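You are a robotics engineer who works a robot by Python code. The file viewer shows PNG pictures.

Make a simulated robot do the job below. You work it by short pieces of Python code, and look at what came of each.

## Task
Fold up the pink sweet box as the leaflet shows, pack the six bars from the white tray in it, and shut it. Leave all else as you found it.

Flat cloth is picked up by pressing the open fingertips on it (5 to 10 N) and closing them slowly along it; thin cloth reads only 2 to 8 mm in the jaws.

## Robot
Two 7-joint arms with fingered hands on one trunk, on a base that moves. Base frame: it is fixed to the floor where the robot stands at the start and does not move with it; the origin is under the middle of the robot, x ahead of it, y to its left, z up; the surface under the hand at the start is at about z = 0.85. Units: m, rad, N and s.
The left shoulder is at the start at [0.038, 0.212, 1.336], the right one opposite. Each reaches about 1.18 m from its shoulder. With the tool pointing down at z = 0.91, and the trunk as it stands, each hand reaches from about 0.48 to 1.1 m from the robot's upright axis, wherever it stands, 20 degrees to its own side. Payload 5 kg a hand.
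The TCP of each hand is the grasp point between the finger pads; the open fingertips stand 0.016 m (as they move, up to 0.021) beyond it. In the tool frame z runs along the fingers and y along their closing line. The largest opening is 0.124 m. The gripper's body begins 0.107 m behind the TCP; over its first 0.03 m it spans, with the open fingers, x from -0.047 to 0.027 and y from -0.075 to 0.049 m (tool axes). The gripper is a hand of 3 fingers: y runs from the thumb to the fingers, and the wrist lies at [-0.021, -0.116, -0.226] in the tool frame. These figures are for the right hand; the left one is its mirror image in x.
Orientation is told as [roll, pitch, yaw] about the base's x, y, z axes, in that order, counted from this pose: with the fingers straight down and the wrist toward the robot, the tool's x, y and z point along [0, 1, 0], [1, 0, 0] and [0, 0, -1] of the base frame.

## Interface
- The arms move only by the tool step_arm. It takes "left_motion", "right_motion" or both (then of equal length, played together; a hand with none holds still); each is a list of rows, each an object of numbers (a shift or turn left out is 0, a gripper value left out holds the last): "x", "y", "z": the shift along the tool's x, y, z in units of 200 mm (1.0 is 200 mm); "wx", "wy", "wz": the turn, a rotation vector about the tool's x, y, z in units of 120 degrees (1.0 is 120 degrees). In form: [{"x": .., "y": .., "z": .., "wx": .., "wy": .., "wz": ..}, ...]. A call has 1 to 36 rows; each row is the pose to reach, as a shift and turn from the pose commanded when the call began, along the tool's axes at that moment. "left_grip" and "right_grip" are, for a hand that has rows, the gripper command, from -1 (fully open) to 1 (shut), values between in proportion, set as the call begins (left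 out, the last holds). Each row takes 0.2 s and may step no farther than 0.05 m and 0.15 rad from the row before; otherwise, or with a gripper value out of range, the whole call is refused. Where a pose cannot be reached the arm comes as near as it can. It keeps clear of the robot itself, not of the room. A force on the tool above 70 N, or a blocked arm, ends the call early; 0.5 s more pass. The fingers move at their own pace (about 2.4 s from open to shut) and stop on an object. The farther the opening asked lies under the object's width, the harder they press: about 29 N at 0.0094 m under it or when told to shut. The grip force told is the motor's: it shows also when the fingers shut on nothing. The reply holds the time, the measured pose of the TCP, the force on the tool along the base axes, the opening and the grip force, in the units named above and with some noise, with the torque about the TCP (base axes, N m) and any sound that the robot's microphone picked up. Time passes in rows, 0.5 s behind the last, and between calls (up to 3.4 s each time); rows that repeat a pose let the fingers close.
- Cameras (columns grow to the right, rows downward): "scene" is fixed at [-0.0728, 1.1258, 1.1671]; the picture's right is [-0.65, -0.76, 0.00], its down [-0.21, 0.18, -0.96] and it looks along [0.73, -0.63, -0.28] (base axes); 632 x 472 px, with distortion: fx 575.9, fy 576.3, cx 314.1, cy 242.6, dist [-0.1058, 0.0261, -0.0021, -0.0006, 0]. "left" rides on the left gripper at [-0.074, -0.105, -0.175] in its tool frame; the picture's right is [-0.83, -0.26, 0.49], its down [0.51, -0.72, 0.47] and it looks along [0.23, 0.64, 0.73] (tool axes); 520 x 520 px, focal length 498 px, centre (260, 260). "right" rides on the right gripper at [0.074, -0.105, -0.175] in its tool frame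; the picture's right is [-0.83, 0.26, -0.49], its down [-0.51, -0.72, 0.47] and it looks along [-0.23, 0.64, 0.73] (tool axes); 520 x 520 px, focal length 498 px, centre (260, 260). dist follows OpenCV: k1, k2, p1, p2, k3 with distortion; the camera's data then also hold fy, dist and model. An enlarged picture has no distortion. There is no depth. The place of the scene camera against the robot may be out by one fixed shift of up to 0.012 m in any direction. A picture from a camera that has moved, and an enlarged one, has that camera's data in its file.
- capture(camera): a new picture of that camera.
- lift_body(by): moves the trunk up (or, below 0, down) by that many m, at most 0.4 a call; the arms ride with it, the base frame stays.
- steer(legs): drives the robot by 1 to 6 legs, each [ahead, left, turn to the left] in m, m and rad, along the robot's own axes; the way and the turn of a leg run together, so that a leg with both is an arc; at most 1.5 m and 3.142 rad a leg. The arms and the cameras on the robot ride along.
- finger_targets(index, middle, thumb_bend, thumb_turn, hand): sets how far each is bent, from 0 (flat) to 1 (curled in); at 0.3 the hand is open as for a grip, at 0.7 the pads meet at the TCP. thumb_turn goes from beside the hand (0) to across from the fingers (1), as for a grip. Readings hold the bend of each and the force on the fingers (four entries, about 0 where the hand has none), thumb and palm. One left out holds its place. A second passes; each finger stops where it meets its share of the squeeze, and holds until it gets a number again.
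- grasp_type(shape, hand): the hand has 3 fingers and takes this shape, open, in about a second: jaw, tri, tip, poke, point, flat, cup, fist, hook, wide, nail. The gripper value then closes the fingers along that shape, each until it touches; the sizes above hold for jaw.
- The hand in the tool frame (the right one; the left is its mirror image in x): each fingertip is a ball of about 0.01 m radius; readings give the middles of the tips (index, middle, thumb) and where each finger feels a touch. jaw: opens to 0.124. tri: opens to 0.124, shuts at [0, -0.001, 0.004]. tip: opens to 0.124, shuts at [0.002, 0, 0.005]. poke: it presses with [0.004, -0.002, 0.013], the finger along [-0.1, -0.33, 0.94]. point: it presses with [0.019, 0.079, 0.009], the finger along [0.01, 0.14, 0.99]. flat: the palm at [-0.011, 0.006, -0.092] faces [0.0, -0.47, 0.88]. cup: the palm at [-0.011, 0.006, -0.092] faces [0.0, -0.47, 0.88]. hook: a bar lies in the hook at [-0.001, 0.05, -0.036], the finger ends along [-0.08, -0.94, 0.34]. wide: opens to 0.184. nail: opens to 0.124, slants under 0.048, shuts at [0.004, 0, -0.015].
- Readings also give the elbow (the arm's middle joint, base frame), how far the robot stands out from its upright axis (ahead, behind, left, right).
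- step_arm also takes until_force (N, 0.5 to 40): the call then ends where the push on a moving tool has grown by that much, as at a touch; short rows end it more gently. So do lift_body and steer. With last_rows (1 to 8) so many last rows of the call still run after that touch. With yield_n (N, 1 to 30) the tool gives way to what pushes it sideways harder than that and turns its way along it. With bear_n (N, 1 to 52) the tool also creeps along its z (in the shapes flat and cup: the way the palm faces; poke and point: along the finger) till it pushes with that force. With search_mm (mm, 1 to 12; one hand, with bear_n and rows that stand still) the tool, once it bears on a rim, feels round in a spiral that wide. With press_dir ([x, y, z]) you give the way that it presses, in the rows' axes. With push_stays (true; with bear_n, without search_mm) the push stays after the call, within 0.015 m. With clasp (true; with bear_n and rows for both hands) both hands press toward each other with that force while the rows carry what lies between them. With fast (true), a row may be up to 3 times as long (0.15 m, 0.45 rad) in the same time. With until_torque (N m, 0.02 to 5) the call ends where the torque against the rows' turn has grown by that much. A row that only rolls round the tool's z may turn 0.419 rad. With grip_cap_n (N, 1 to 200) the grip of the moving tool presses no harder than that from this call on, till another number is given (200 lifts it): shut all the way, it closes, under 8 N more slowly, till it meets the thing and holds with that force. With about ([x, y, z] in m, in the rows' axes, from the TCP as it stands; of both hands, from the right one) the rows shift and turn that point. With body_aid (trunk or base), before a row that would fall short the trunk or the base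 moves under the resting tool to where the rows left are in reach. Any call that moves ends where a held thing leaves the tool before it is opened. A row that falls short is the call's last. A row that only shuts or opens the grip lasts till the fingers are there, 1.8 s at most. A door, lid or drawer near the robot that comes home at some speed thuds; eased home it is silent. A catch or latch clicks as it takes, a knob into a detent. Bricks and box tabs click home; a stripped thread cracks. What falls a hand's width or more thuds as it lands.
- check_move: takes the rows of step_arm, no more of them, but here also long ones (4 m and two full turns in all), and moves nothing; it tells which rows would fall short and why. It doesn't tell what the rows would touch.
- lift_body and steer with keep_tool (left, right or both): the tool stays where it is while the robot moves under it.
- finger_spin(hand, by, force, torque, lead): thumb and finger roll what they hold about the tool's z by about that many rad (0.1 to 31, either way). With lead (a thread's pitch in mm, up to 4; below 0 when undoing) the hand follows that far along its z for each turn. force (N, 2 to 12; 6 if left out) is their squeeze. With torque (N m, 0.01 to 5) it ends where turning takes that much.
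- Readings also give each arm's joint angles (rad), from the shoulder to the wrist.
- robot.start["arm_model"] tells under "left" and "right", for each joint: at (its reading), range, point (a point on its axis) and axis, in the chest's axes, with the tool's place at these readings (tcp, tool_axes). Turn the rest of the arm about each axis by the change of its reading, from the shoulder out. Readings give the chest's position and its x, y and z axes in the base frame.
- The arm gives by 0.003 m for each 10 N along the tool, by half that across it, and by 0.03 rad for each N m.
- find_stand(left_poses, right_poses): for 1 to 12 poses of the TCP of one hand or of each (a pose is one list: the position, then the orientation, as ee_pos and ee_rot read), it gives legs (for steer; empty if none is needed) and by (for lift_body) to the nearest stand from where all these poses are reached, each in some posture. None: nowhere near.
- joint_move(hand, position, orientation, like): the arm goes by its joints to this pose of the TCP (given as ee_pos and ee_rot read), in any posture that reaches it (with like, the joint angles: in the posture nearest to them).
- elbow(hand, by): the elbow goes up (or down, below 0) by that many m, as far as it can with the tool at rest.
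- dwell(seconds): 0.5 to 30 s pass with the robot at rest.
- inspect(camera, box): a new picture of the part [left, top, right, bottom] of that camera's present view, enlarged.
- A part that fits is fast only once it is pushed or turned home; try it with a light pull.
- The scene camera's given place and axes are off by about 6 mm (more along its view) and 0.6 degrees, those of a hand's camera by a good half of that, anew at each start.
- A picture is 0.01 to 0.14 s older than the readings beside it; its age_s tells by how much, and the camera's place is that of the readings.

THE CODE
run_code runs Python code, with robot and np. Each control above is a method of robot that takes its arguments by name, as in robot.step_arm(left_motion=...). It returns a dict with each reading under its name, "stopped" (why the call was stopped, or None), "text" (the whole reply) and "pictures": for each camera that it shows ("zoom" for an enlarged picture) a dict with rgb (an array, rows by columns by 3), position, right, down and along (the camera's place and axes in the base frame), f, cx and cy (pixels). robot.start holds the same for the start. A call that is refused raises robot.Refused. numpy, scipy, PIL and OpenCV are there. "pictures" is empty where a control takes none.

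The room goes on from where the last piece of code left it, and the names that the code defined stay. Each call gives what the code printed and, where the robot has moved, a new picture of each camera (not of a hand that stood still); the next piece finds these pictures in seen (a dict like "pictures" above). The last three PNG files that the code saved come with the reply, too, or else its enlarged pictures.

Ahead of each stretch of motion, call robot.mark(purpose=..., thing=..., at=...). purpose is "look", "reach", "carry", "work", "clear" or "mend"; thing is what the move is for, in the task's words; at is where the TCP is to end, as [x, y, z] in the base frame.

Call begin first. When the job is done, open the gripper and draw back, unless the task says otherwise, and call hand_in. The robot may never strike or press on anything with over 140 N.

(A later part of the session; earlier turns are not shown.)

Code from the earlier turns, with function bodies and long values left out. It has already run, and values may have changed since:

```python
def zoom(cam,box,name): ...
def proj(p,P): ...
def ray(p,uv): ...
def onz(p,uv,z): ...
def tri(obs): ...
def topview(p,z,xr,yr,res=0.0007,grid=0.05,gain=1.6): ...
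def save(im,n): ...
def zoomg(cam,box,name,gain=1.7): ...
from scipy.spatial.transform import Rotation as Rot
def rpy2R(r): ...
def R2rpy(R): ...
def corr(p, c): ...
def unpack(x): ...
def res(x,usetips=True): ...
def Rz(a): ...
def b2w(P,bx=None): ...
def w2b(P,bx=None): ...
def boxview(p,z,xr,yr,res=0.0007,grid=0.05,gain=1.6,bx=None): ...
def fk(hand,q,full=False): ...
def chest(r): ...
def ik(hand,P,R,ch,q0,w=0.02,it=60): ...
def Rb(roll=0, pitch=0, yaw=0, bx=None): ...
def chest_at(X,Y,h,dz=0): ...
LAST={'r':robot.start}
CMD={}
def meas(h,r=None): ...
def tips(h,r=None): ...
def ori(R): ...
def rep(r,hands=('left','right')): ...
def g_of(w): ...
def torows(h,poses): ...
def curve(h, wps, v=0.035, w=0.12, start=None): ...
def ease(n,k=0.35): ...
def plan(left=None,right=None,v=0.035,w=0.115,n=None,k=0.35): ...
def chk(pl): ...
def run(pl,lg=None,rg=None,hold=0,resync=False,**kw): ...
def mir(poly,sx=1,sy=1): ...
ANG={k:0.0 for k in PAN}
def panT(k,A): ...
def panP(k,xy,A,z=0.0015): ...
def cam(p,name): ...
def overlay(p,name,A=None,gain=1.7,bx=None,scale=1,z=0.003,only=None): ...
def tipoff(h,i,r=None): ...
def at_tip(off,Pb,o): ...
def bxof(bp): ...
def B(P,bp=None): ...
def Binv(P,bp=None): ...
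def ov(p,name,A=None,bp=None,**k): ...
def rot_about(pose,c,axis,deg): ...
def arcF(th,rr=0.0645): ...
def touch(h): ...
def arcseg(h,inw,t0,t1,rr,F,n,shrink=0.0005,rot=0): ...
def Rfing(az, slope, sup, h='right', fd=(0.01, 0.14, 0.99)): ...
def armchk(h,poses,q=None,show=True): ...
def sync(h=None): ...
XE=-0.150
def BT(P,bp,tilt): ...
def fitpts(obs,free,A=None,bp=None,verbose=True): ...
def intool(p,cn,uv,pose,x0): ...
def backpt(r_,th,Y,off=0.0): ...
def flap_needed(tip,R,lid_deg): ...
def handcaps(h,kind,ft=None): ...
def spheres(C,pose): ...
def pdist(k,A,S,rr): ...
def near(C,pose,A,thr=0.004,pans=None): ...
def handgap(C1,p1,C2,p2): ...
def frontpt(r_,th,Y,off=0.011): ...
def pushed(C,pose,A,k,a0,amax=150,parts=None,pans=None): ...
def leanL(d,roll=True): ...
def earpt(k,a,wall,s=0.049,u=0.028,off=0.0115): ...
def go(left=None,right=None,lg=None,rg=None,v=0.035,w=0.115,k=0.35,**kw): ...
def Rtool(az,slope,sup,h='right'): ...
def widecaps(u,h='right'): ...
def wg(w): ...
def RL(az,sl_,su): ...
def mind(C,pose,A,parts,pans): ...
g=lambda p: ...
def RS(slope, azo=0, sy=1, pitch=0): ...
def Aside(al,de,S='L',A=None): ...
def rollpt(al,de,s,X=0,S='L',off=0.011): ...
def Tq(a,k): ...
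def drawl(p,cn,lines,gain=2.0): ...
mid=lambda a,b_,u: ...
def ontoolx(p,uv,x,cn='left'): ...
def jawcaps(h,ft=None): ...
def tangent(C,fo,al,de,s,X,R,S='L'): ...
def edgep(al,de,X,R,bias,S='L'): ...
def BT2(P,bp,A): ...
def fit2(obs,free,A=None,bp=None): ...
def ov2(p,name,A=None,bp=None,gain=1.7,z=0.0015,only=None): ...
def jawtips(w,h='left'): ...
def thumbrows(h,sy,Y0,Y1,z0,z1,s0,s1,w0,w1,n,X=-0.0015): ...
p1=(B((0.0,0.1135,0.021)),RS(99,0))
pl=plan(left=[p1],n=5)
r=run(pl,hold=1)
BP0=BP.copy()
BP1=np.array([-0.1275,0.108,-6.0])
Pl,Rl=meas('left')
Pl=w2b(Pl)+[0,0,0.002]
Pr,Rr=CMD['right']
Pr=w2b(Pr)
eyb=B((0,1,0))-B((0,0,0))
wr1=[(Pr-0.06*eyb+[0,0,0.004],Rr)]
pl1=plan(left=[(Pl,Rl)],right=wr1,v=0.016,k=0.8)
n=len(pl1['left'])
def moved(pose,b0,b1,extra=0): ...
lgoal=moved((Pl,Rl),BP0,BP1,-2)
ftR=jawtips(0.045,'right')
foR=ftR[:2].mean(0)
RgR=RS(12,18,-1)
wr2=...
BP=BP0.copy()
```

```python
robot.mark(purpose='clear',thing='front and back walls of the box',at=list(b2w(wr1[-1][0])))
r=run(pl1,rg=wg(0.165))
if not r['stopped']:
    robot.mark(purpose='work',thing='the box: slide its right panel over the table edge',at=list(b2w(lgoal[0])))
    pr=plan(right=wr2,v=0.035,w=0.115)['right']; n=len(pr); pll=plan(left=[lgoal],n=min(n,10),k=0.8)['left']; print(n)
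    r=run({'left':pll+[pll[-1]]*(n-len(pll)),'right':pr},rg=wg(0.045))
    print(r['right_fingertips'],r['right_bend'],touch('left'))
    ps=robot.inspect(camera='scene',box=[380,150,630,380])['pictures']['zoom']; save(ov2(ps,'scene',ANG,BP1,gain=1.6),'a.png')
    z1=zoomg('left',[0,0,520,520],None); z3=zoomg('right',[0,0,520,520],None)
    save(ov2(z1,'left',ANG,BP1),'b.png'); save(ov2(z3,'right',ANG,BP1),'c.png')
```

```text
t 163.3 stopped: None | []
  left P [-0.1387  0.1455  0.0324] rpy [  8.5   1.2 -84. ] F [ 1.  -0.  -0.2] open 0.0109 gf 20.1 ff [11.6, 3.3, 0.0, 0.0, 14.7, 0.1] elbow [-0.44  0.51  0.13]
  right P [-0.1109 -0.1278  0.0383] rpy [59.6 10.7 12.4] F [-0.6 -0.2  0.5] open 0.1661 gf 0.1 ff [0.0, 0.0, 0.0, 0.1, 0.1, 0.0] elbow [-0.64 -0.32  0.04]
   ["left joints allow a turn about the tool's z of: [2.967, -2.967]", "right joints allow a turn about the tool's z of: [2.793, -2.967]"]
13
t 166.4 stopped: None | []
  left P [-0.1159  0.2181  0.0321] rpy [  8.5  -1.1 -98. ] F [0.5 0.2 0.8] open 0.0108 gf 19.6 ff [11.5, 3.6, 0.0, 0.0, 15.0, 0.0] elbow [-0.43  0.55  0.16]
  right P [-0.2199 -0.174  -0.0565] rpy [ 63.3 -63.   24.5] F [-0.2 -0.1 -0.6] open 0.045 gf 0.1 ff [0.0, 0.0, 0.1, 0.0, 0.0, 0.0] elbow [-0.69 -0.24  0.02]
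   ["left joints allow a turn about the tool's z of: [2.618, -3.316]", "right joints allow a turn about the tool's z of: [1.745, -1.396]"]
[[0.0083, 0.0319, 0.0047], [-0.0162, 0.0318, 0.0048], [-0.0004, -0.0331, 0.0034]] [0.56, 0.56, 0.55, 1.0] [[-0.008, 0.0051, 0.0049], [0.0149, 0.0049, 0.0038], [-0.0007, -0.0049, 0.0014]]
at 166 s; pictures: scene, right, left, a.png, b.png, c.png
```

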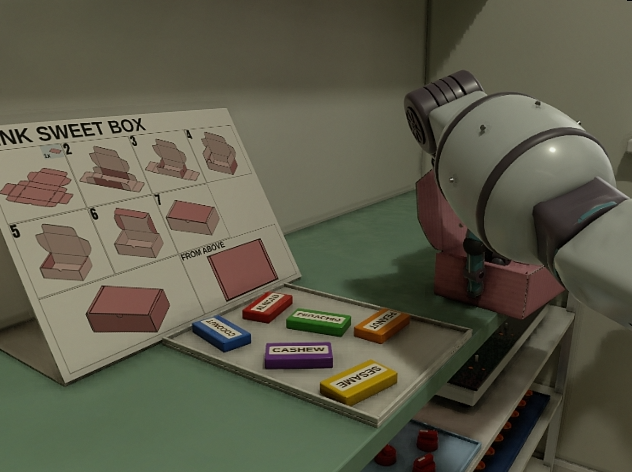

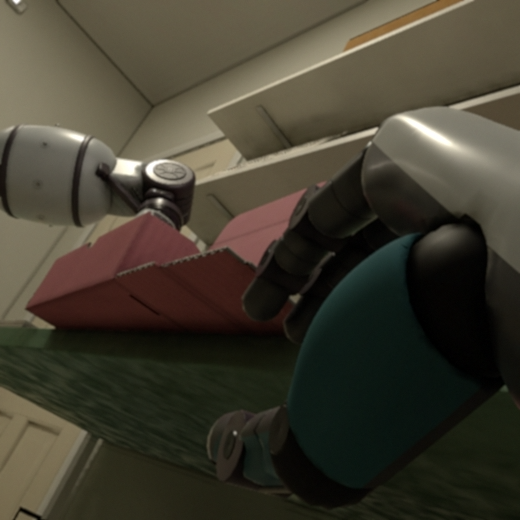

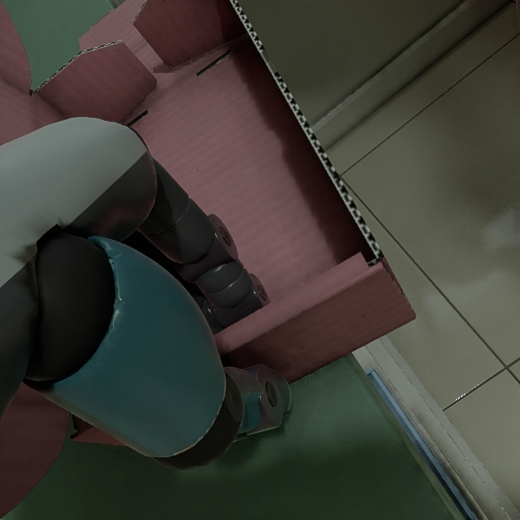

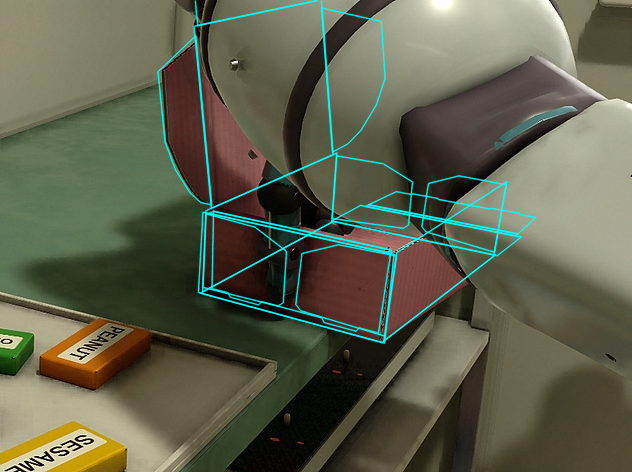

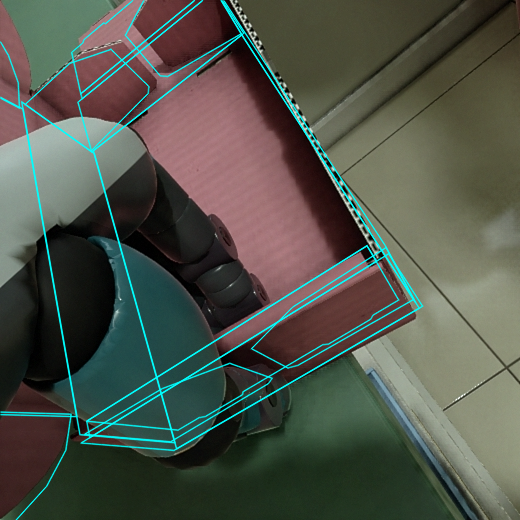

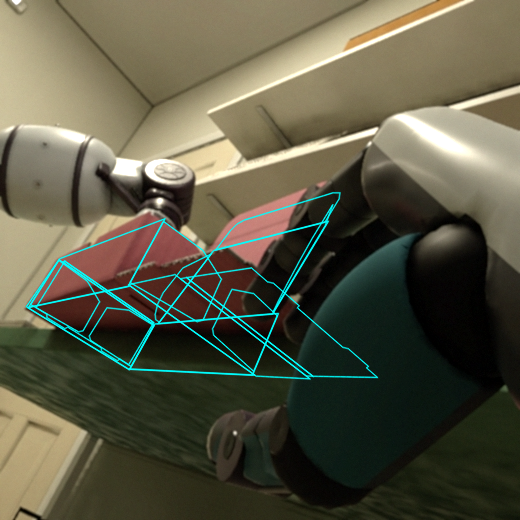

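```python
z3=zoomg('right',[10,170,270,430],'a.png',2.2); z1=zoomg('left',[100,0,440,340],'b.png',1.8); save(np.clip(ps['rgb']*1.7,0,255).astype(np.uint8),'c.png')
```

```text
at 166 s; pictures: a.png, b.png, c.png
```

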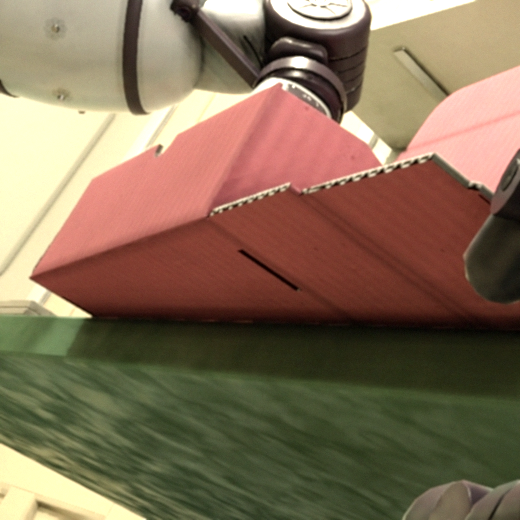

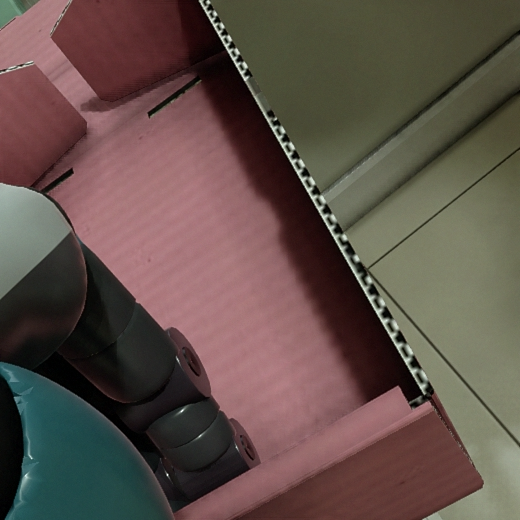

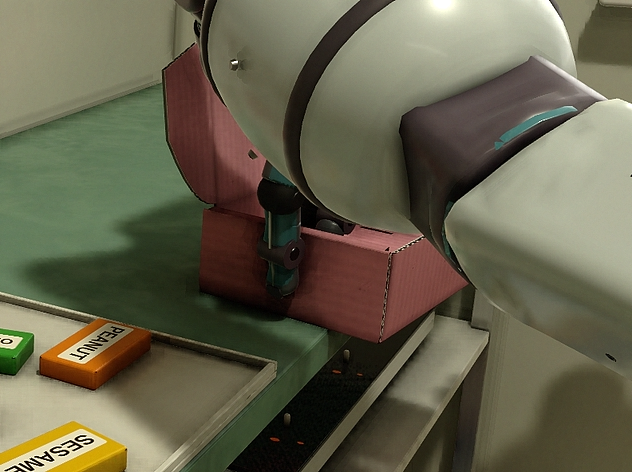

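```python
obs=[(z3,'right','innerR',(-0.0634,-0.246),0.0,(433,158)),(z3,'right','sideR',(-0.0707,-0.179),0.0,(289,188)),(z3,'right','stripR',(-0.066,-0.179),0.0,(303,194)),(z3,'right','sideR',(-0.0707,-0.116),0.0,(211,215)),
(z3,'right','front',(-0.1325,-0.1128),0.0,(281,85)),(z3,'right','front',(-0.1325,0.1128),0.0,(93,179)),(z3,'right','sideL',(-0.0707,0.116),0.0,(30,277)),(z3,'right','base',(-0.0366,-0.109),0.0,(269,270)),
(z1,'left','base',(-0.0366,-0.109),0.003,(175,97)),(z1,'left','sideL',(-0.0707,0.116),0.0,(483,485)),(z1,'left','sideL',(-0.0707,0.179),0.0,(433,406)),
(ps,'scene','sideL',(-0.0707,0.116),0.0,(379,342)),(ps,'scene','sideL',(0.0707,0.116),0.0,(199,290)),(ps,'scene','sideL',(0.0707,0.179),0.0,(203,211)),(ps,'scene','sideL',(-0.0707,0.179),0.0,(387,253))]
A2,b2=fit2(obs,['x','y','a','front','roll','dz'],ANG,BP1)
A2,b2=fit2(obs,['x','y','a','front'],ANG,BP1)
BP=b2.copy(); ya=BP[2]; ANG['front']=A2['front']
print('edge X at Y=-0.23',(XE-BP[0]+(-0.23)*np.sin(np.radians(ya)))/np.cos(np.radians(ya)), Binv(tips('right')),Binv(tips('left')))
ftR=np.array(LAST['r']['right_fingertips']); foR=ftR[:2].mean(0); CJR=jawcaps('right',ftR)
keyR=[at_tip(foR,B((-0.033,-0.232,-0.025)),RS(12,18,-1))]; st=[(0,0)]
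for al,de,X,sl,az,bias in[(7,7,-0.024,12,18,0.002),(15,17,-0.024,13,16,0.003),(23,25,-0.024,15,14,0.003)]:
    keyR.append(edgep(al,de,X,RS(sl,az,-1),bias,'R')); st.append((al,de))
for al,de,s,X,sl,az in[(38,30,0.033,-0.031,21,10),(58,28,0.034,-0.024,31,6),(80,25,0.034,-0.012,41,3),(90,40,0.035,-0.003,46,1),(90,64,0.036,0.0,50,0),(90,86,0.037,0.0,53,0)]:
    p,off=tangent(CJR,foR,al,de,s,X,RS(sl,az,-1),'R'); keyR.append(p); st.append((al,de))
for p,(al,de) in zip(keyR,st):
    T=Binv(w2b(b2w(p[0])+ftR@p[1].T)); print(al,de,'tips',np.round(T[:2].mean(0),3),'th',np.round(T[2],3),near(CJR,p,dict(Aside(al,de,'R'),feR=90,beR=90),0.012))
# does the rising inner wall meet the pre-creased dust flap?
for al,de in st[4:]:
    A=Aside(al,de,'R'); S=np.vstack([panP('innerR',np.linspace((0.066,-0.186),(0.0634,-0.246),12),A),panP('innerR',np.linspace((0.0634,-0.246),(0.02,-0.249),8),A)]); print(al,de,'dustR gap',round(pdist('dustR',A,S,np.full(len(S),0.0015)),4))
```

```text
fit {'x': -131.5, 'y': 105.9, 'a': -9.2, 'front': 86.6, 'roll': -0.2, 'dz': -0.1} res mm [-0.2  0.7  0.7 -0.2  0.   0.6 -0.7  0.6  0.  -3.   1.8 -0.7  2.1  0.1  2.3 -0.2  2.1 -3.4  1.8 -1.   0.8  0.1 -0.8  1.3 -0.7  0.2 -0.3 -0.3  0.   1.4]
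fit {'x': -131.4, 'y': 106.6, 'a': -9.2, 'front': 86.8} res mm [-0.4  1.3  0.6  0.1 -0.1  0.9 -0.8  0.7  0.1 -2.8  2.2 -1.3  2.3 -0.7  2.2 -0.2  2.1 -3.   2.1 -0.8  0.9 -0.  -0.8  0.7 -0.9 -0.3 -0.4 -1.   0.1  0.7]
edge X at Y=-0.23 0.01834000392708488 [[-0.0477 -0.2782 -0.0262]
 [-0.024  -0.2845 -0.0263]
 [-0.043  -0.2945 -0.0896]] [[-0.0107  0.1013  0.027 ]
 [ 0.0126  0.1002  0.0271]
 [-0.0024  0.1254  0.0321]]
0 0 tips [-0.033 -0.232 -0.025] th [-0.041 -0.245 -0.088] ['index-innerR -6', 'middle-innerR -9']
7 7 tips [-0.031 -0.235 -0.008] th [-0.039 -0.248 -0.071] ['index-innerR 0', 'middle-innerR -2']
15 17 tips [-0.031 -0.226  0.02 ] th [-0.039 -0.24  -0.043] ['index-innerR 1', 'middle-innerR -2']
23 25 tips [-0.032 -0.213  0.042] th [-0.04 -0.23 -0.02] ['index-innerR 2', 'middle-innerR -1']
38 30 tips [-0.031 -0.194  0.072] th [-0.039 -0.218  0.011] ['index-innerR 0', 'middle-innerR 1']
58 28 tips [-0.024 -0.166  0.095] th [-0.031 -0.2    0.04 ] ['index-innerR -0', 'middle-innerR 2']
80 25 tips [-0.012 -0.129  0.106] th [-0.018 -0.172  0.058] ['index-innerR 0', 'middle-innerR 1']
90 40 tips [-0.003 -0.1    0.105] th [-0.007 -0.147  0.061] ['index-innerR -0', 'middle-innerR 0']
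90 64 tips [-0.    -0.085  0.096] th [-0.004 -0.135  0.055] ['index-innerR 0', 'middle-innerR 0', 'thumb-feR 12', 'thumb-sideR 7', 'thumb-stripR 10']
90 86 tips [ 0.    -0.075  0.083] th [-0.004 -0.128  0.045] ['index-innerR 0', 'middle-innerR -0', 'thumb-feR 4', 'thumb-beR 6', 'thumb-sideR -0', 'thumb-stripR 12']
38 30 dustR gap 0.05
58 28 dustR gap 0.0088
80 25 dustR gap -0.0015
90 40 dustR gap -0.0015
90 64 dustR gap -0.0007
90 86 dustR gap -0.0001
at 166 s; pictures: none, as the robot has not moved
```

```python
robot.mark(purpose='work',thing='right side wall of the box',at=list(b2w(keyR[5][0])))
pr=plan(right=keyR[:6],v=0.024,w=0.1,k=0.2)['right']; n=len(pr); print(n)
Pl,Rl=CMD['left']; pll=plan(left=[(w2b(Pl)+[0,0,-0.007],Rl)],n=2)['left']
r=run({'left':pll+[pll[-1]]*(n-2),'right':pr})
print(Binv(tips('right')),touch('right'),touch('left'))
z1=zoomg('left',[0,0,260,260],None); z3=zoomg('right',[0,100,400,500],None); A_=Aside(58,28,'R')
save(ov2(z1,'left',A_),'a.png'); save(ov2(z3,'right',A_,only=['front','sideR','innerR','dustR','lid']),'b.png')
```

```text
9
t 169.2 stopped: None | []
  left P [-0.1161  0.2189  0.0308] rpy [  8.5  -1.2 -97.8] F [ 0.7  4.7 13.3] open 0.0121 gf 19.9 ff [12.4, 2.7, 0.0, 0.1, 17.1, 0.0] elbow [-0.43  0.55  0.16]
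  right P [-0.1907 -0.0739  0.0688] rpy [ 55.9 -24.   61.7] F [-0.3 -0.8 -0.1] open 0.045 gf 0.0 ff [0.0, 1.2, 0.0, 0.0, 0.1, 0.0] elbow [-0.68 -0.33  0.05]
   ["left joints allow a turn about the tool's z of: [2.618, -3.491]", "right joints allow a turn about the tool's z of: [1.047, -2.094]"]
[[-0.0358 -0.1664  0.0938]
 [-0.0114 -0.1688  0.0946]
 [-0.0309 -0.2016  0.0387]] [None, [-0.0156, 0.0577, -0.0016], None] [[-0.0073, 0.0031, 0.0057], [0.0149, 0.0033, 0.0042], [-0.0002, -0.0084, 0.0009]]
at 169 s; pictures: scene, right, a.png, b.png
```

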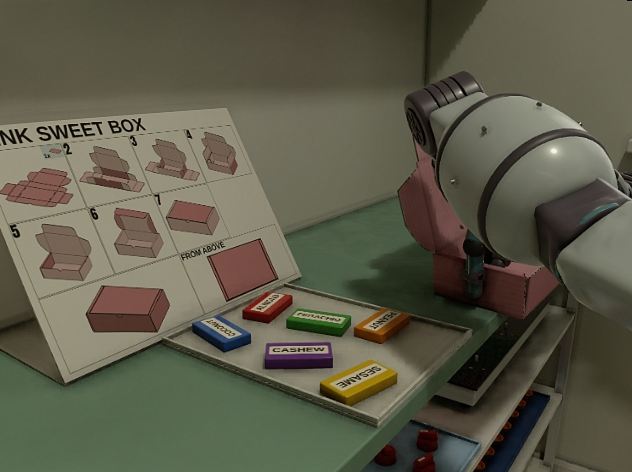

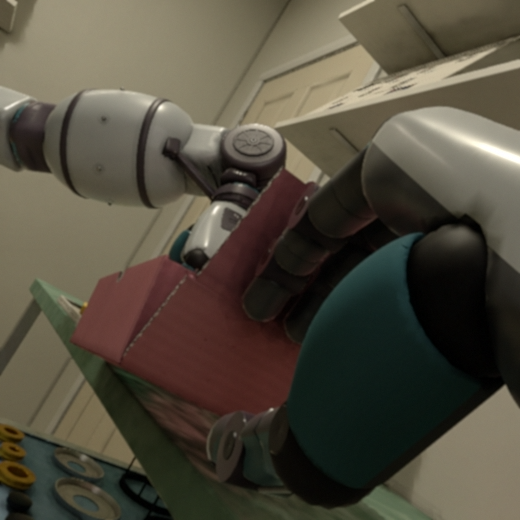

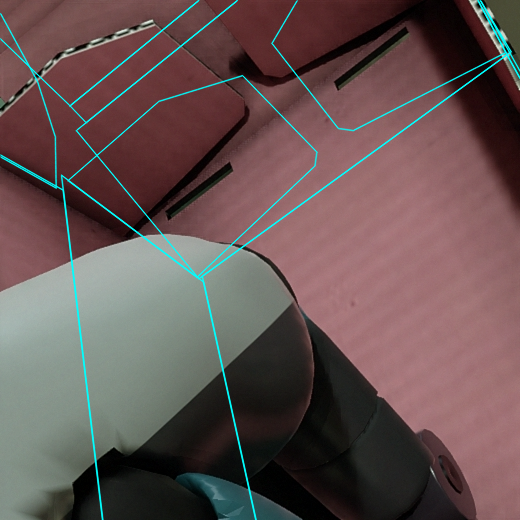

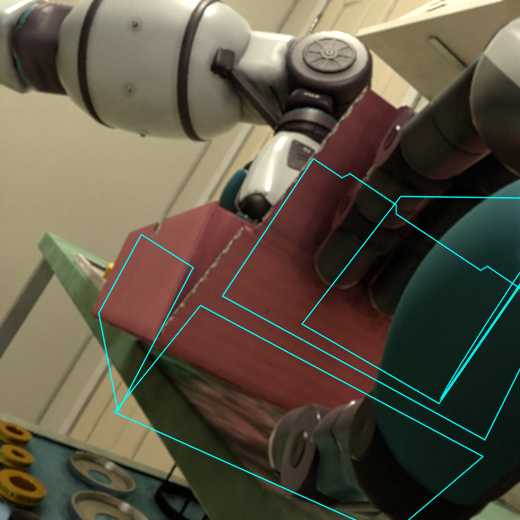

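```python
z3=zoomg('right',[50,140,330,420],'a.png',2.0); z1=zoomg('left',[0,0,260,260],'b.png',2.0); ps=zoomg('scene',[380,150,630,380],'c.png',1.7)
```

```text
at 169 s; pictures: a.png, b.png, c.png
```

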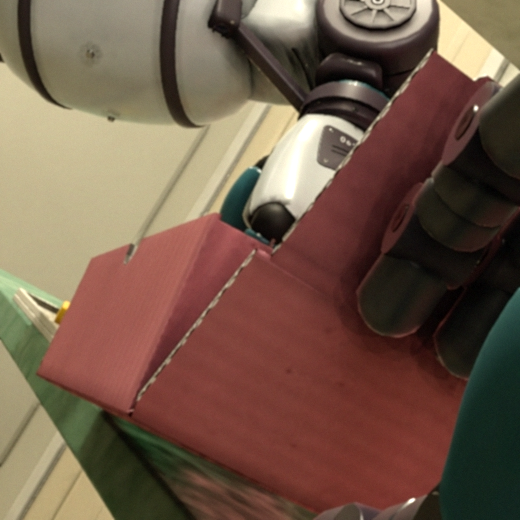

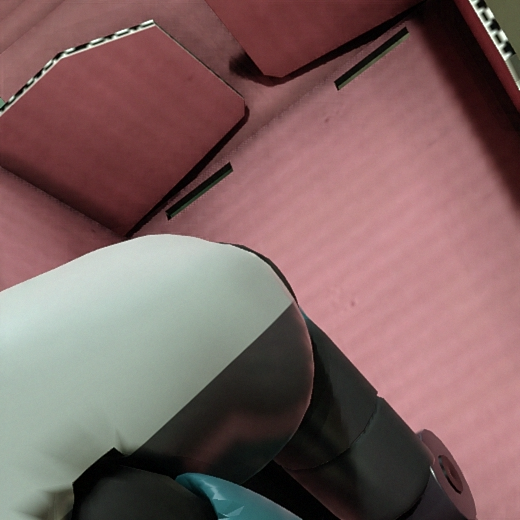

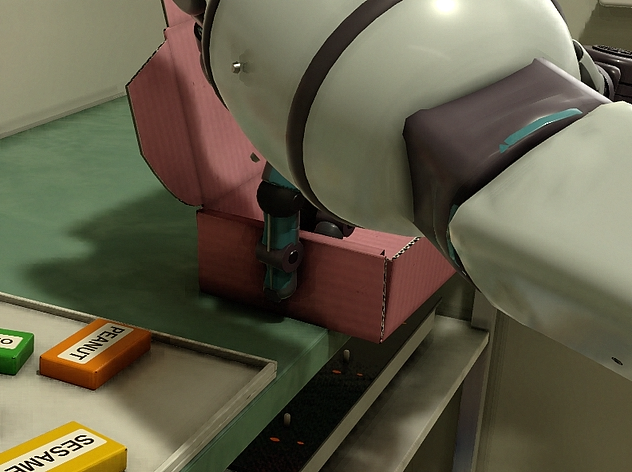

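```python
def BT2(P,bp,A):
    c=np.array([0,-0.116 if A.get('roll',0)>=0 else 0.1175,0]); Q=(np.asarray(P)-c)@Rot.from_euler('xy',[A.get('roll',0),A.get('pitch',0)],degrees=True).as_matrix().T+c+[0,0,A.get('dz',0)/1000]
    return B(Q,bp)
obs=[(z3,'right','innerR',(-0.0634,-0.246),0.0,(434,52)),(z3,'right','sideR',(-0.0707,-0.179),0.0,(256,251)),(z3,'right','stripR',(-0.066,-0.179),0.0,(269,258)),(z3,'right','sideR',(-0.0707,-0.116),0.0,(133,413)),
(z3,'right','front',(-0.1325,-0.1128),0.0,(215,213)),(z3,'right','front',(-0.1325,0.1128),0.0,(92,258)),(z3,'right','sideL',(-0.0707,0.116),0.0,(38,373)),
(z1,'left','base',(-0.0366,-0.109),0.003,(372,58)),(z1,'left','base',(0.0366,-0.109),0.003,(200,191)),
(ps,'scene','sideL',(-0.0707,0.116),0.0,(380,342)),(ps,'scene','sideL',(0.0707,0.116),0.0,(199,291)),(ps,'scene','sideL',(0.0707,0.179),0.0,(197,213)),(ps,'scene','sideL',(-0.0707,0.179),0.0,(382,256)),(z1,'left','beR',(0.1145,-0.177),0.0015,(153,22)),(z1,'left','beR',(0.1275,-0.152),0.0015,(60,56))]
A2,b2=fit2(obs,['x','y','a','front','back','beR','roll','sideR','stripR','innerR'],dict(Aside(58,15,'R'),roll=-8))
save(ov2(z3,'right',A2,b2,only=['front','sideR','innerR','dustR','lid']),'a.png'); save(ov2(z1,'left',A2,b2),'b.png'); save(ov2(ps,'scene',A2,b2),'c.png')
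```

```text
fit {'x': -131.3, 'y': 105.8, 'a': -8.7, 'front': 82.5, 'back': 84.2, 'beR': 85.1, 'roll': -7.8, 'sideR': 53.9, 'stripR': -4.2, 'innerR': 15.4} res mm [-0.1  0.3  1.4 -0.3  1.9  0.3  0.3  0.5 -0.1 -1.3  1.2 -2.4  2.4 -2.1  2.8 -0.1  2.6 -0.5 -0.2  0.6 -0.3 -0.8 -0.2  0.1  0.9  1.3 -0.  -0.2  0.1  0.3]
at 169 s; pictures: a.png, b.png, c.png
```

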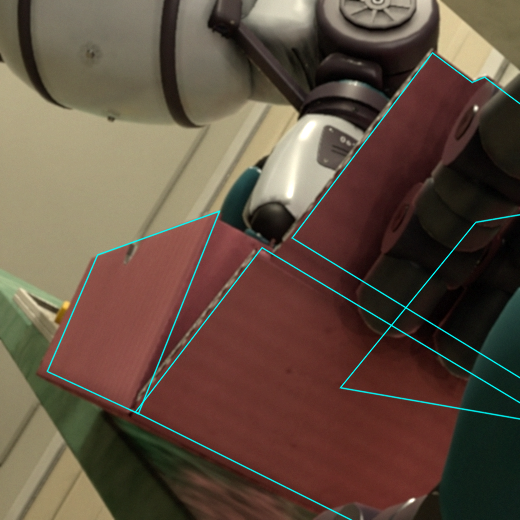

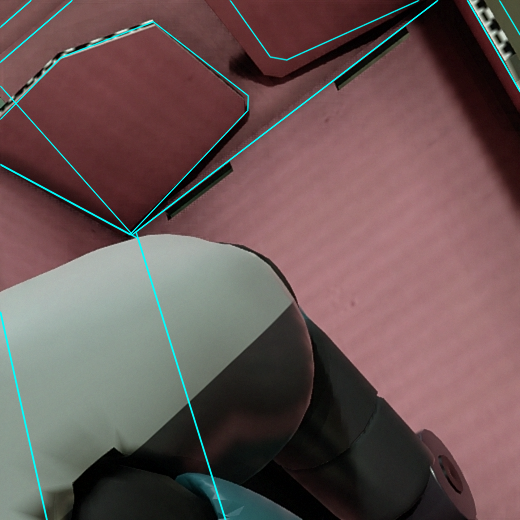

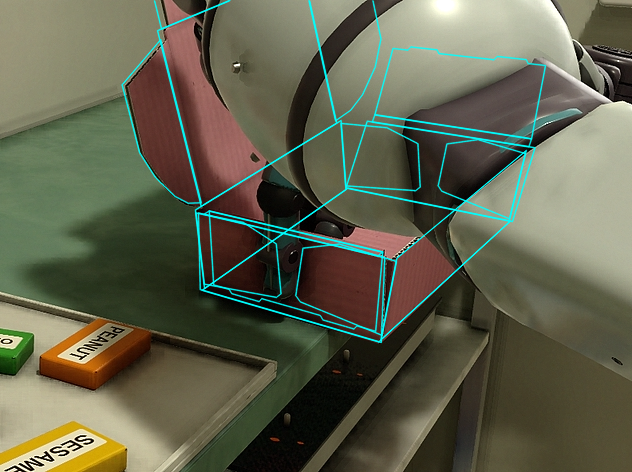

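```python
BP=np.array([-0.1313,0.1055,-8.9]); ya=BP[2]; ANG.update(front=84,back=84.5,feR=88,beR=88)
eyb=B((0,1,0))-B((0,0,0)); exb=B((1,0,0))-B((0,0,0))
keyR=[]
for al,de,s,X,sl,az in[(78,22,0.036,-0.016,41,3),(90,36,0.038,-0.010,46,1),(90,62,0.038,-0.007,50,0),(90,86,0.038,-0.006,53,0)]:
    p,off=tangent(CJR,foR,al,de,s,X,RS(sl,az,-1),'R'); keyR.append(p)
pr=plan(right=keyR[:1],n=5,k=0.9)['right']
Pl,Rl=CMD['left']; pll=plan(left=[(w2b(Pl)-0.0065*eyb+[0,0,-0.001],Rl)],n=3)['left']
r=run({'left':pll+[pll[-1]]*2,'right':pr})
print(Binv(tips('right')),touch('right'),touch('left'))
z1=zoomg('left',[0,0,260,260],None); z3=zoomg('right',[0,100,400,500],None); A_=Aside(80,18,'R')
save(ov2(z1,'left',A_),'a.png'); save(ov2(z3,'right',A_,only=['front','sideR','innerR','dustR','lid']),'b.png')
```

```text
t 170.7 stopped: None | []
  left P [-0.1166  0.2136  0.0284] rpy [  8.7  -1.3 -97.7] F [ 1.4  6.5 16.3] open 0.0121 gf 19.6 ff [11.2, 2.0, 0.0, 0.0, 19.6, 0.0] elbow [-0.43  0.54  0.16]
  right P [-0.176  -0.0478  0.086 ] rpy [ 47.6 -13.6  72. ] F [-0.6 -3.2  0.6] open 0.0443 gf 0.0 ff [0.8, 2.3, 0.0, 0.0, 0.1, 0.1] elbow [-0.64 -0.36  0.07]
   ["left joints allow a turn about the tool's z of: [2.618, -3.316]", "right joints allow a turn about the tool's z of: [2.618, -2.269]"]
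[[-0.0271 -0.134   0.106 ]
 [-0.0031 -0.1341  0.1071]
 [-0.0211 -0.1775  0.0588]] [[0.0132, 0.0335, 0.0157], [-0.0162, 0.0549, 0.0003], None] [[-0.0083, 0.0032, 0.0039], [0.0147, 0.0029, 0.0036], [-0.0009, -0.0074, 0.0014]]
at 171 s; pictures: scene, right, left, a.png, b.png
```

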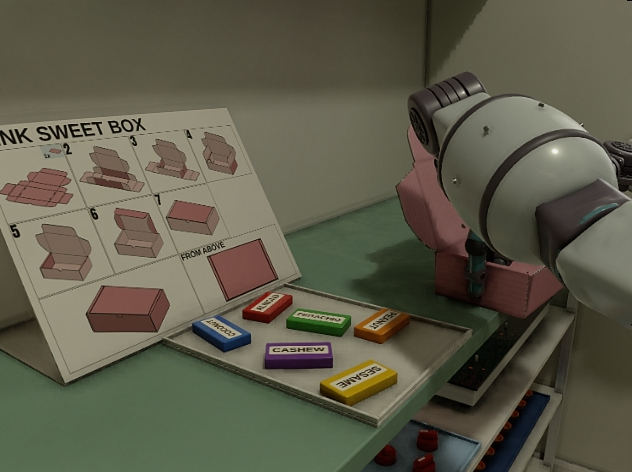

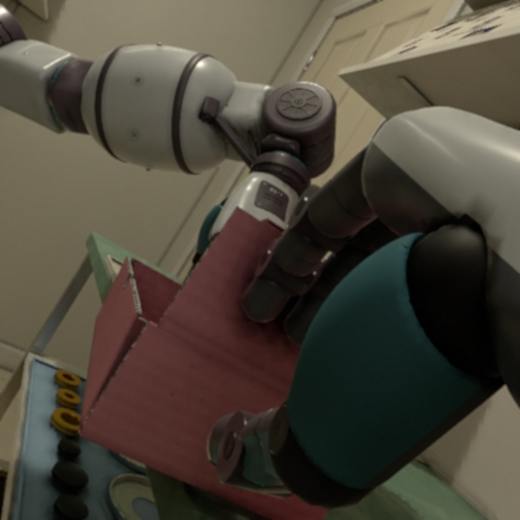

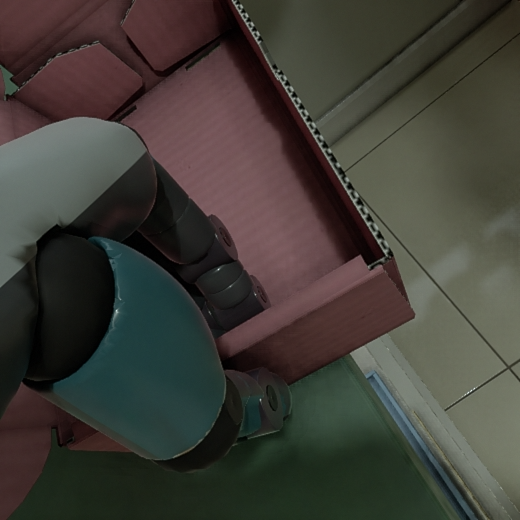

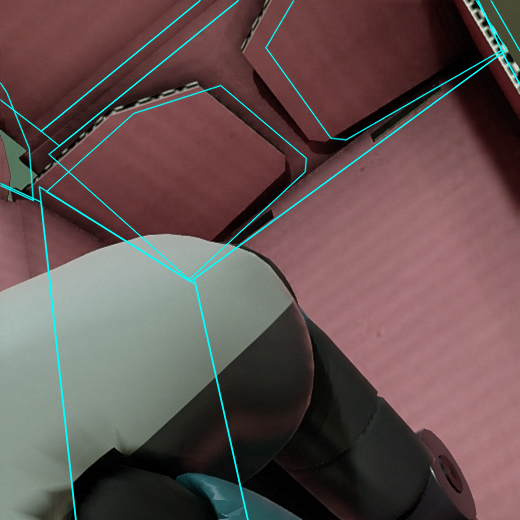

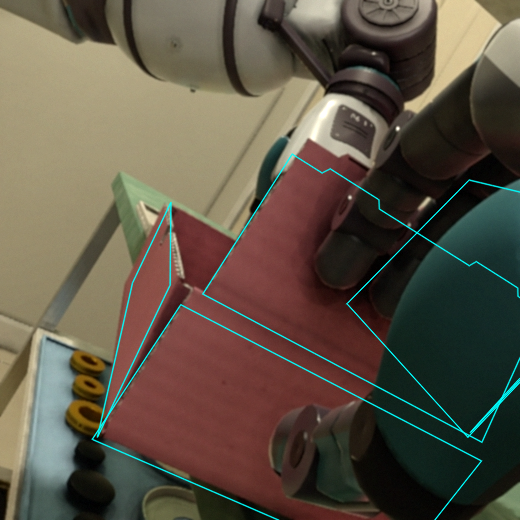

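```python
z1=zoomg('left',[0,0,260,260],'a.png',2.2); z5=zoomg('left',[0,340,180,520],'b.png',2.2); ps=zoomg('scene',[380,110,600,340],'c.png',1.7); z3=zoomg('right',[50,190,330,470],None)
```

```text
at 171 s; pictures: a.png, b.png, c.png
```

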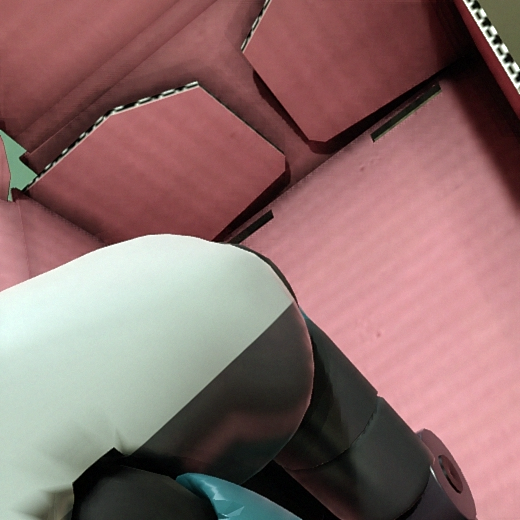

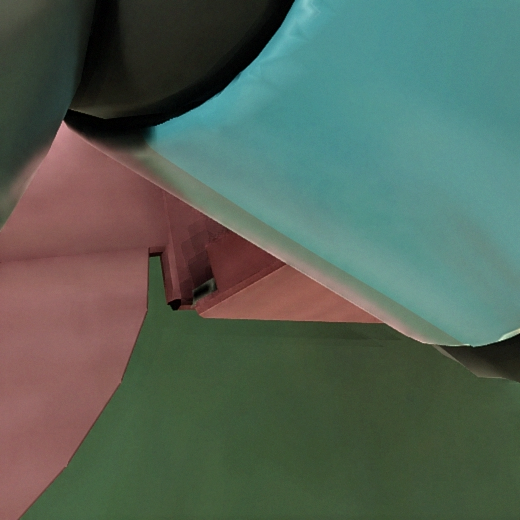

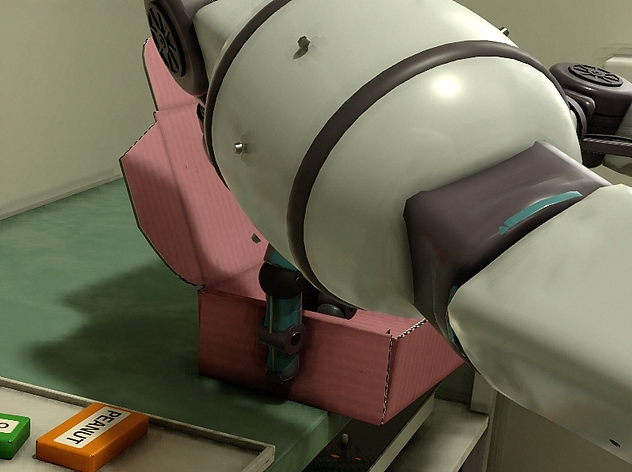

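```python
save(np.clip(z3['rgb']*2.0,0,255).astype(np.uint8),'d.png')
f3=lambda u,v:((u-50)*520/280,(v-190)*520/280)
obs=[(z3,'right','innerR',(-0.0634,-0.246),0.0,f3(238,207)),(z3,'right','sideR',(-0.0707,-0.179),0.0,f3(147,321)),(z3,'right','sideR',(-0.0707,-0.116),0.0,f3(80,435)),
(z1,'left','base',(-0.0366,-0.109),0.003,(406,113)),(z1,'left','beR',(0.1145,-0.177),0.0015,(196,85)),(z1,'left','beR',(0.1275,-0.152),0.0015,(108,114)),(z1,'left','beR',(0.13,-0.1125),0.0015,(28,188)),(z1,'left','feR',(-0.1145,-0.177),0.0015,(242,50)),(z1,'left','sideR',(0.0707,-0.179),0.003,(22,160)),
(z5,'left','sideL',(0.0707,0.179),0.0,(198,314)),(z5,'left','back',(0.1325,0.1128),0.0,(168,306)),(z5,'left','dustL',(0.135,0.104),0.003,(149,252)),(z5,'left','dustL',(0.15,0.132),0.003,(121,381)),
(ps,'scene','sideL',(-0.0707,0.116),0.0,(382,424)),(ps,'scene','sideL',(0.0707,0.116),0.0,(198,372)),(ps,'scene','sideL',(0.0707,0.179),0.0,(202,290)),(ps,'scene','sideL',(-0.0707,0.179),0.0,(390,335)),(ps,'scene','dustL',(0.2414,0.158),0.0015,(121,160)),(ps,'scene','tuck',(0.267,0.1),0.0015,(157,111))]
A2,b2=fit2(obs,['x','y','a','front','back','lid','beR','feR','roll','sideR','innerR'],dict(Aside(78,15,'R'),roll=-1,stripR=0))
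print(A2['front'],A2['back'],A2['lid'])
for ph in range(40,170,10):
    A=dict(A2,dustR=ph); S=np.vstack([panP('innerR',np.linspace((x,-0.186),(x-0.0026,-0.246),12),A) for x in(0.066,0.055,0.045)]); print(ph,round(pdist('dustR',A,S,np.full(len(S),0.0015)),4),end='; ')
save(ov2(z3,'right',A2,b2,only=['front','sideR','innerR','dustR','lid']),'a.png'); save(ov2(z1,'left',A2,b2),'b.png'); save(ov2(ps,'scene',A2,b2),'c.png')
```

```text
fit {'x': -130.7, 'y': 103.6, 'a': -7.8, 'front': 90.8, 'back': 83.9, 'lid': -15.4, 'beR': 92.4, 'feR': 80.7, 'roll': -1.6, 'sideR': 85.3, 'innerR': 8.7} res mm [ 0.   0.5  2.7  0.6  1.2 -0.7  0.9 -2.   0.8  0.1  0.4 -0.5 -2.   0.2  0.1 -0.   0.6  0.3  0.6 -0.1 -0.7 -0.9 -0.2 -2.8 -7.9  9.8 -0.1  1.3  0.   1.1 -0.4
  2.5  0.3  1.4  0.  -1.2  0.2  1. ]
90.84051547243433 83.88777906480685 -15.427421107923475
40 -0.0004; 50 -0.0015; 60 -0.0015; 70 -0.0015; 80 0.0024; 90 0.0107; 100 0.0165; 110 0.0177; 120 0.0182; 130 0.0182; 140 0.0182; 150 0.0184; 160 0.0185;
at 171 s; pictures: a.png, b.png, c.png
```

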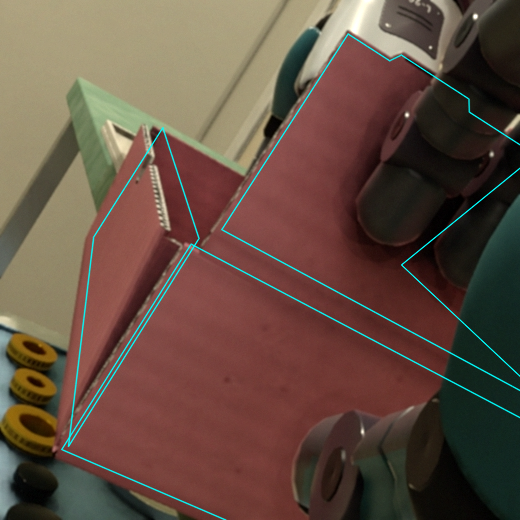

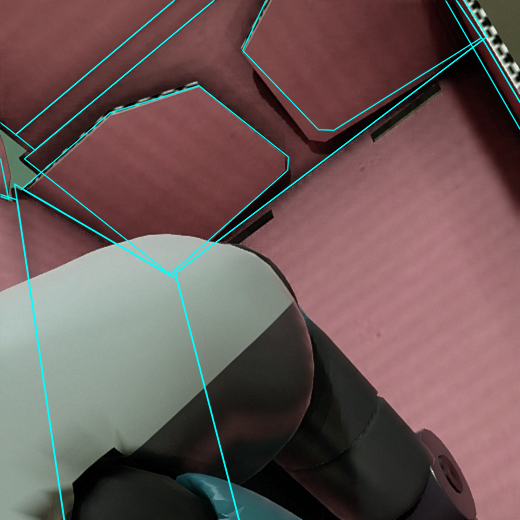

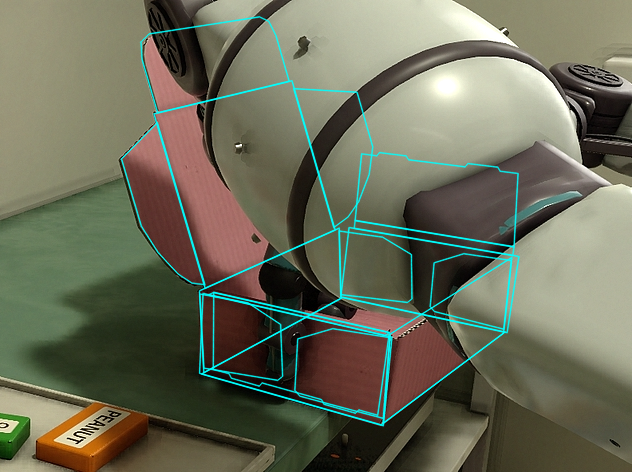

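```python
BP=np.array([-0.131,0.104,-8.3]); ya=BP[2]; ANG.update(front=83.5,back=84,lid=-15,dustR=80)
keyR=[]
for al,de,s,X,sl,az in[(90,34,0.039,-0.011,46,1),(90,60,0.039,-0.008,50,0),(90,86,0.038,-0.007,53,0)]:
    p,off=tangent(CJR,foR,al,de,s,X,RS(sl,az,-1),'R'); keyR.append(p)
r=run(plan(right=keyR[:2],n=6,k=0.3))
print(Binv(tips('right')),touch('right'),r['left_force'])
z1=zoomg('left',[0,0,260,260],'a.png',2.2); z3=zoomg('right',[0,140,380,520],None); A_=Aside(90,58,'R')
save(ov2(z3,'right',A_,only=['front','sideR','innerR']),'b.png')
```

```text
t 172.4 stopped: None | []
  right P [-0.1579 -0.0059  0.0843] rpy [39.5 -6.9 79.1] F [-0.6 -2.   3.4] open 0.0468 gf 0.0 ff [1.1, 1.9, 0.0, 0.0, 0.0, 0.0] elbow [-0.58 -0.36  0.07]
   ["right joints allow a turn about the tool's z of: [2.443, -2.443]"]
[[-0.0187 -0.0802  0.1048]
 [ 0.004  -0.0842  0.1015]
 [-0.0104 -0.1358  0.0604]] [[0.0132, 0.0392, 0.017], [-0.0092, 0.0312, 0.0167], None] [-0.1, 6.0, 13.8]
at 173 s; pictures: scene, right, a.png, b.png
```

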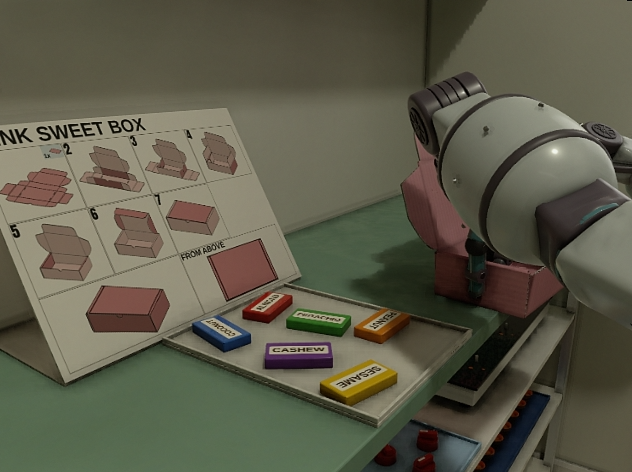

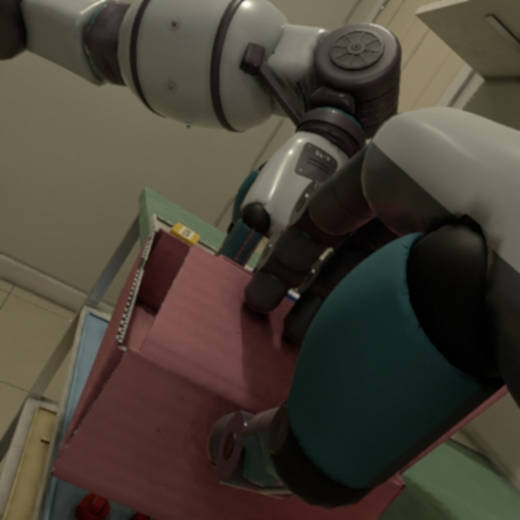

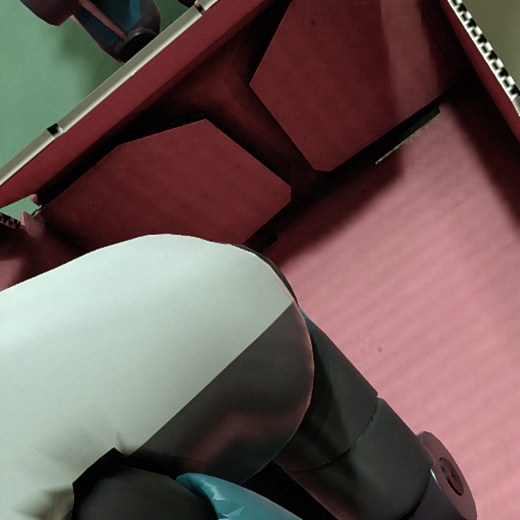

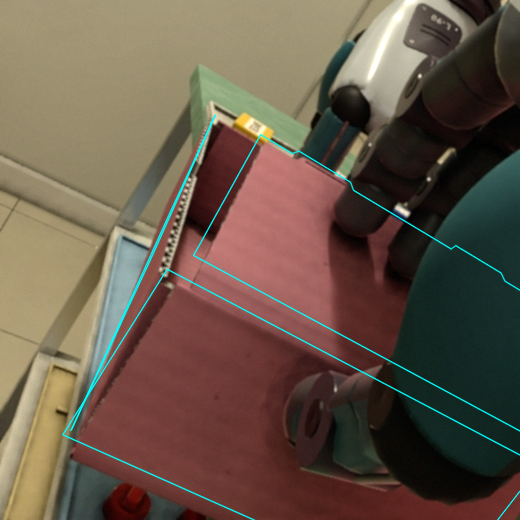

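```python
z3=zoomg('right',[30,220,310,500],'a.png',2.0); z6=zoomg('right',[340,340,520,520],'b.png',2.2); z1=zoomg('left',[0,40,130,170],'c.png',2.6); ps=zoomg('scene',[380,110,600,340],None)
print(LAST['r']['right_fingertips'])
```

```text
[[0.0081, 0.038, 0.0052], [-0.0147, 0.0329, 0.0051], [-0.0004, -0.0331, 0.0034]]
at 173 s; pictures: a.png, b.png, c.png
```

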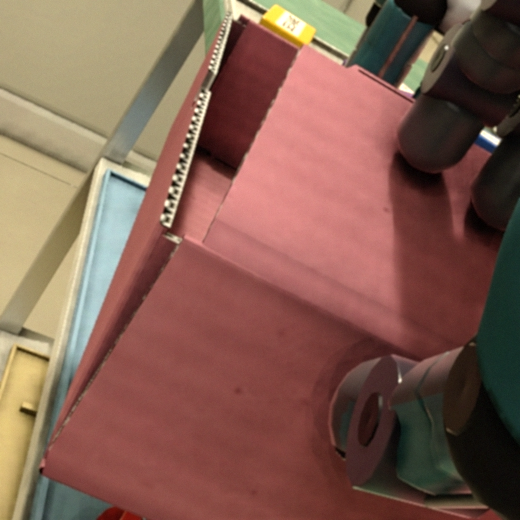

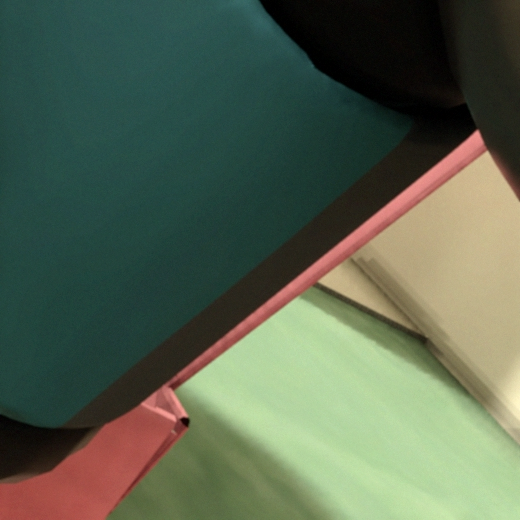

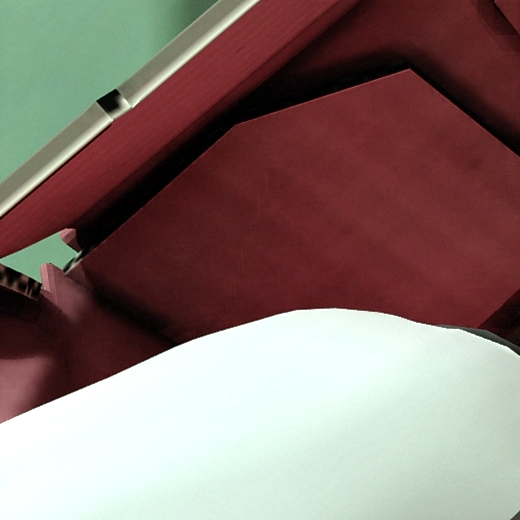

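```python
z1=zoomg('left',[0,0,260,260],None)
obs=[(z3,'right','innerR',(-0.0634,-0.246),0.0,(304,46)),(z3,'right','sideR',(-0.0707,-0.179),0.0,(181,243)),(z3,'right','sideR',(-0.0707,-0.116),0.0,(43,473)),(z3,'right','front',(-0.1325,-0.1128),0.0015,(167,222)),(z3,'right','front',(-0.1325,0.1128),0.0015,(228,16)),
(z6,'right','back',(0.1325,-0.1128),0.0,(186,420)),(z1,'left','base',(-0.0366,-0.109),0.003,(408,135)),(z1,'left','beR',(0.1145,-0.177),0.003,(205,119)),(z1,'left','beR',(0.1275,-0.152),0.003,(118,146)),(z1,'left','feR',(-0.1145,-0.177),0.003,(250,85))]
A2,b2=fit2(obs,['x','y','a','front','back','beR','feR','sideR','innerR'],dict(Aside(90,50,'R'),roll=0,stripR=20))
save(ov2(z3,'right',A2,b2,only=['front','sideR','innerR']),'a.png'); save(ov2(z1,'left',A2,b2),'b.png'); save(ov2(ps,'scene',A2,b2),'c.png')
print(Binv(tips('right'),b2),Binv(tips('left'),b2))
```

```text
fit {'x': -131.1, 'y': 102.2, 'a': -5.6, 'front': 85.2, 'back': 82.5, 'beR': 98.2, 'feR': 97.2, 'sideR': 89.4, 'innerR': 41.7} res mm [ 0.4  0.3  1.9  0.   0.3 -0.5  2.3  0.2  0.4 -4.7  3.3 -0.6  1.4 -3.8  0.2  0.2  0.  -0.4  3.8 -1.1]
[[-0.0226 -0.0774  0.1048]
 [-0.     -0.0825  0.1015]
 [-0.0169 -0.1334  0.0604]] [[-0.005   0.101   0.0229]
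 [ 0.0179  0.0997  0.0235]
 [ 0.0044  0.1242  0.0273]]
at 173 s; pictures: a.png, b.png, c.png
```

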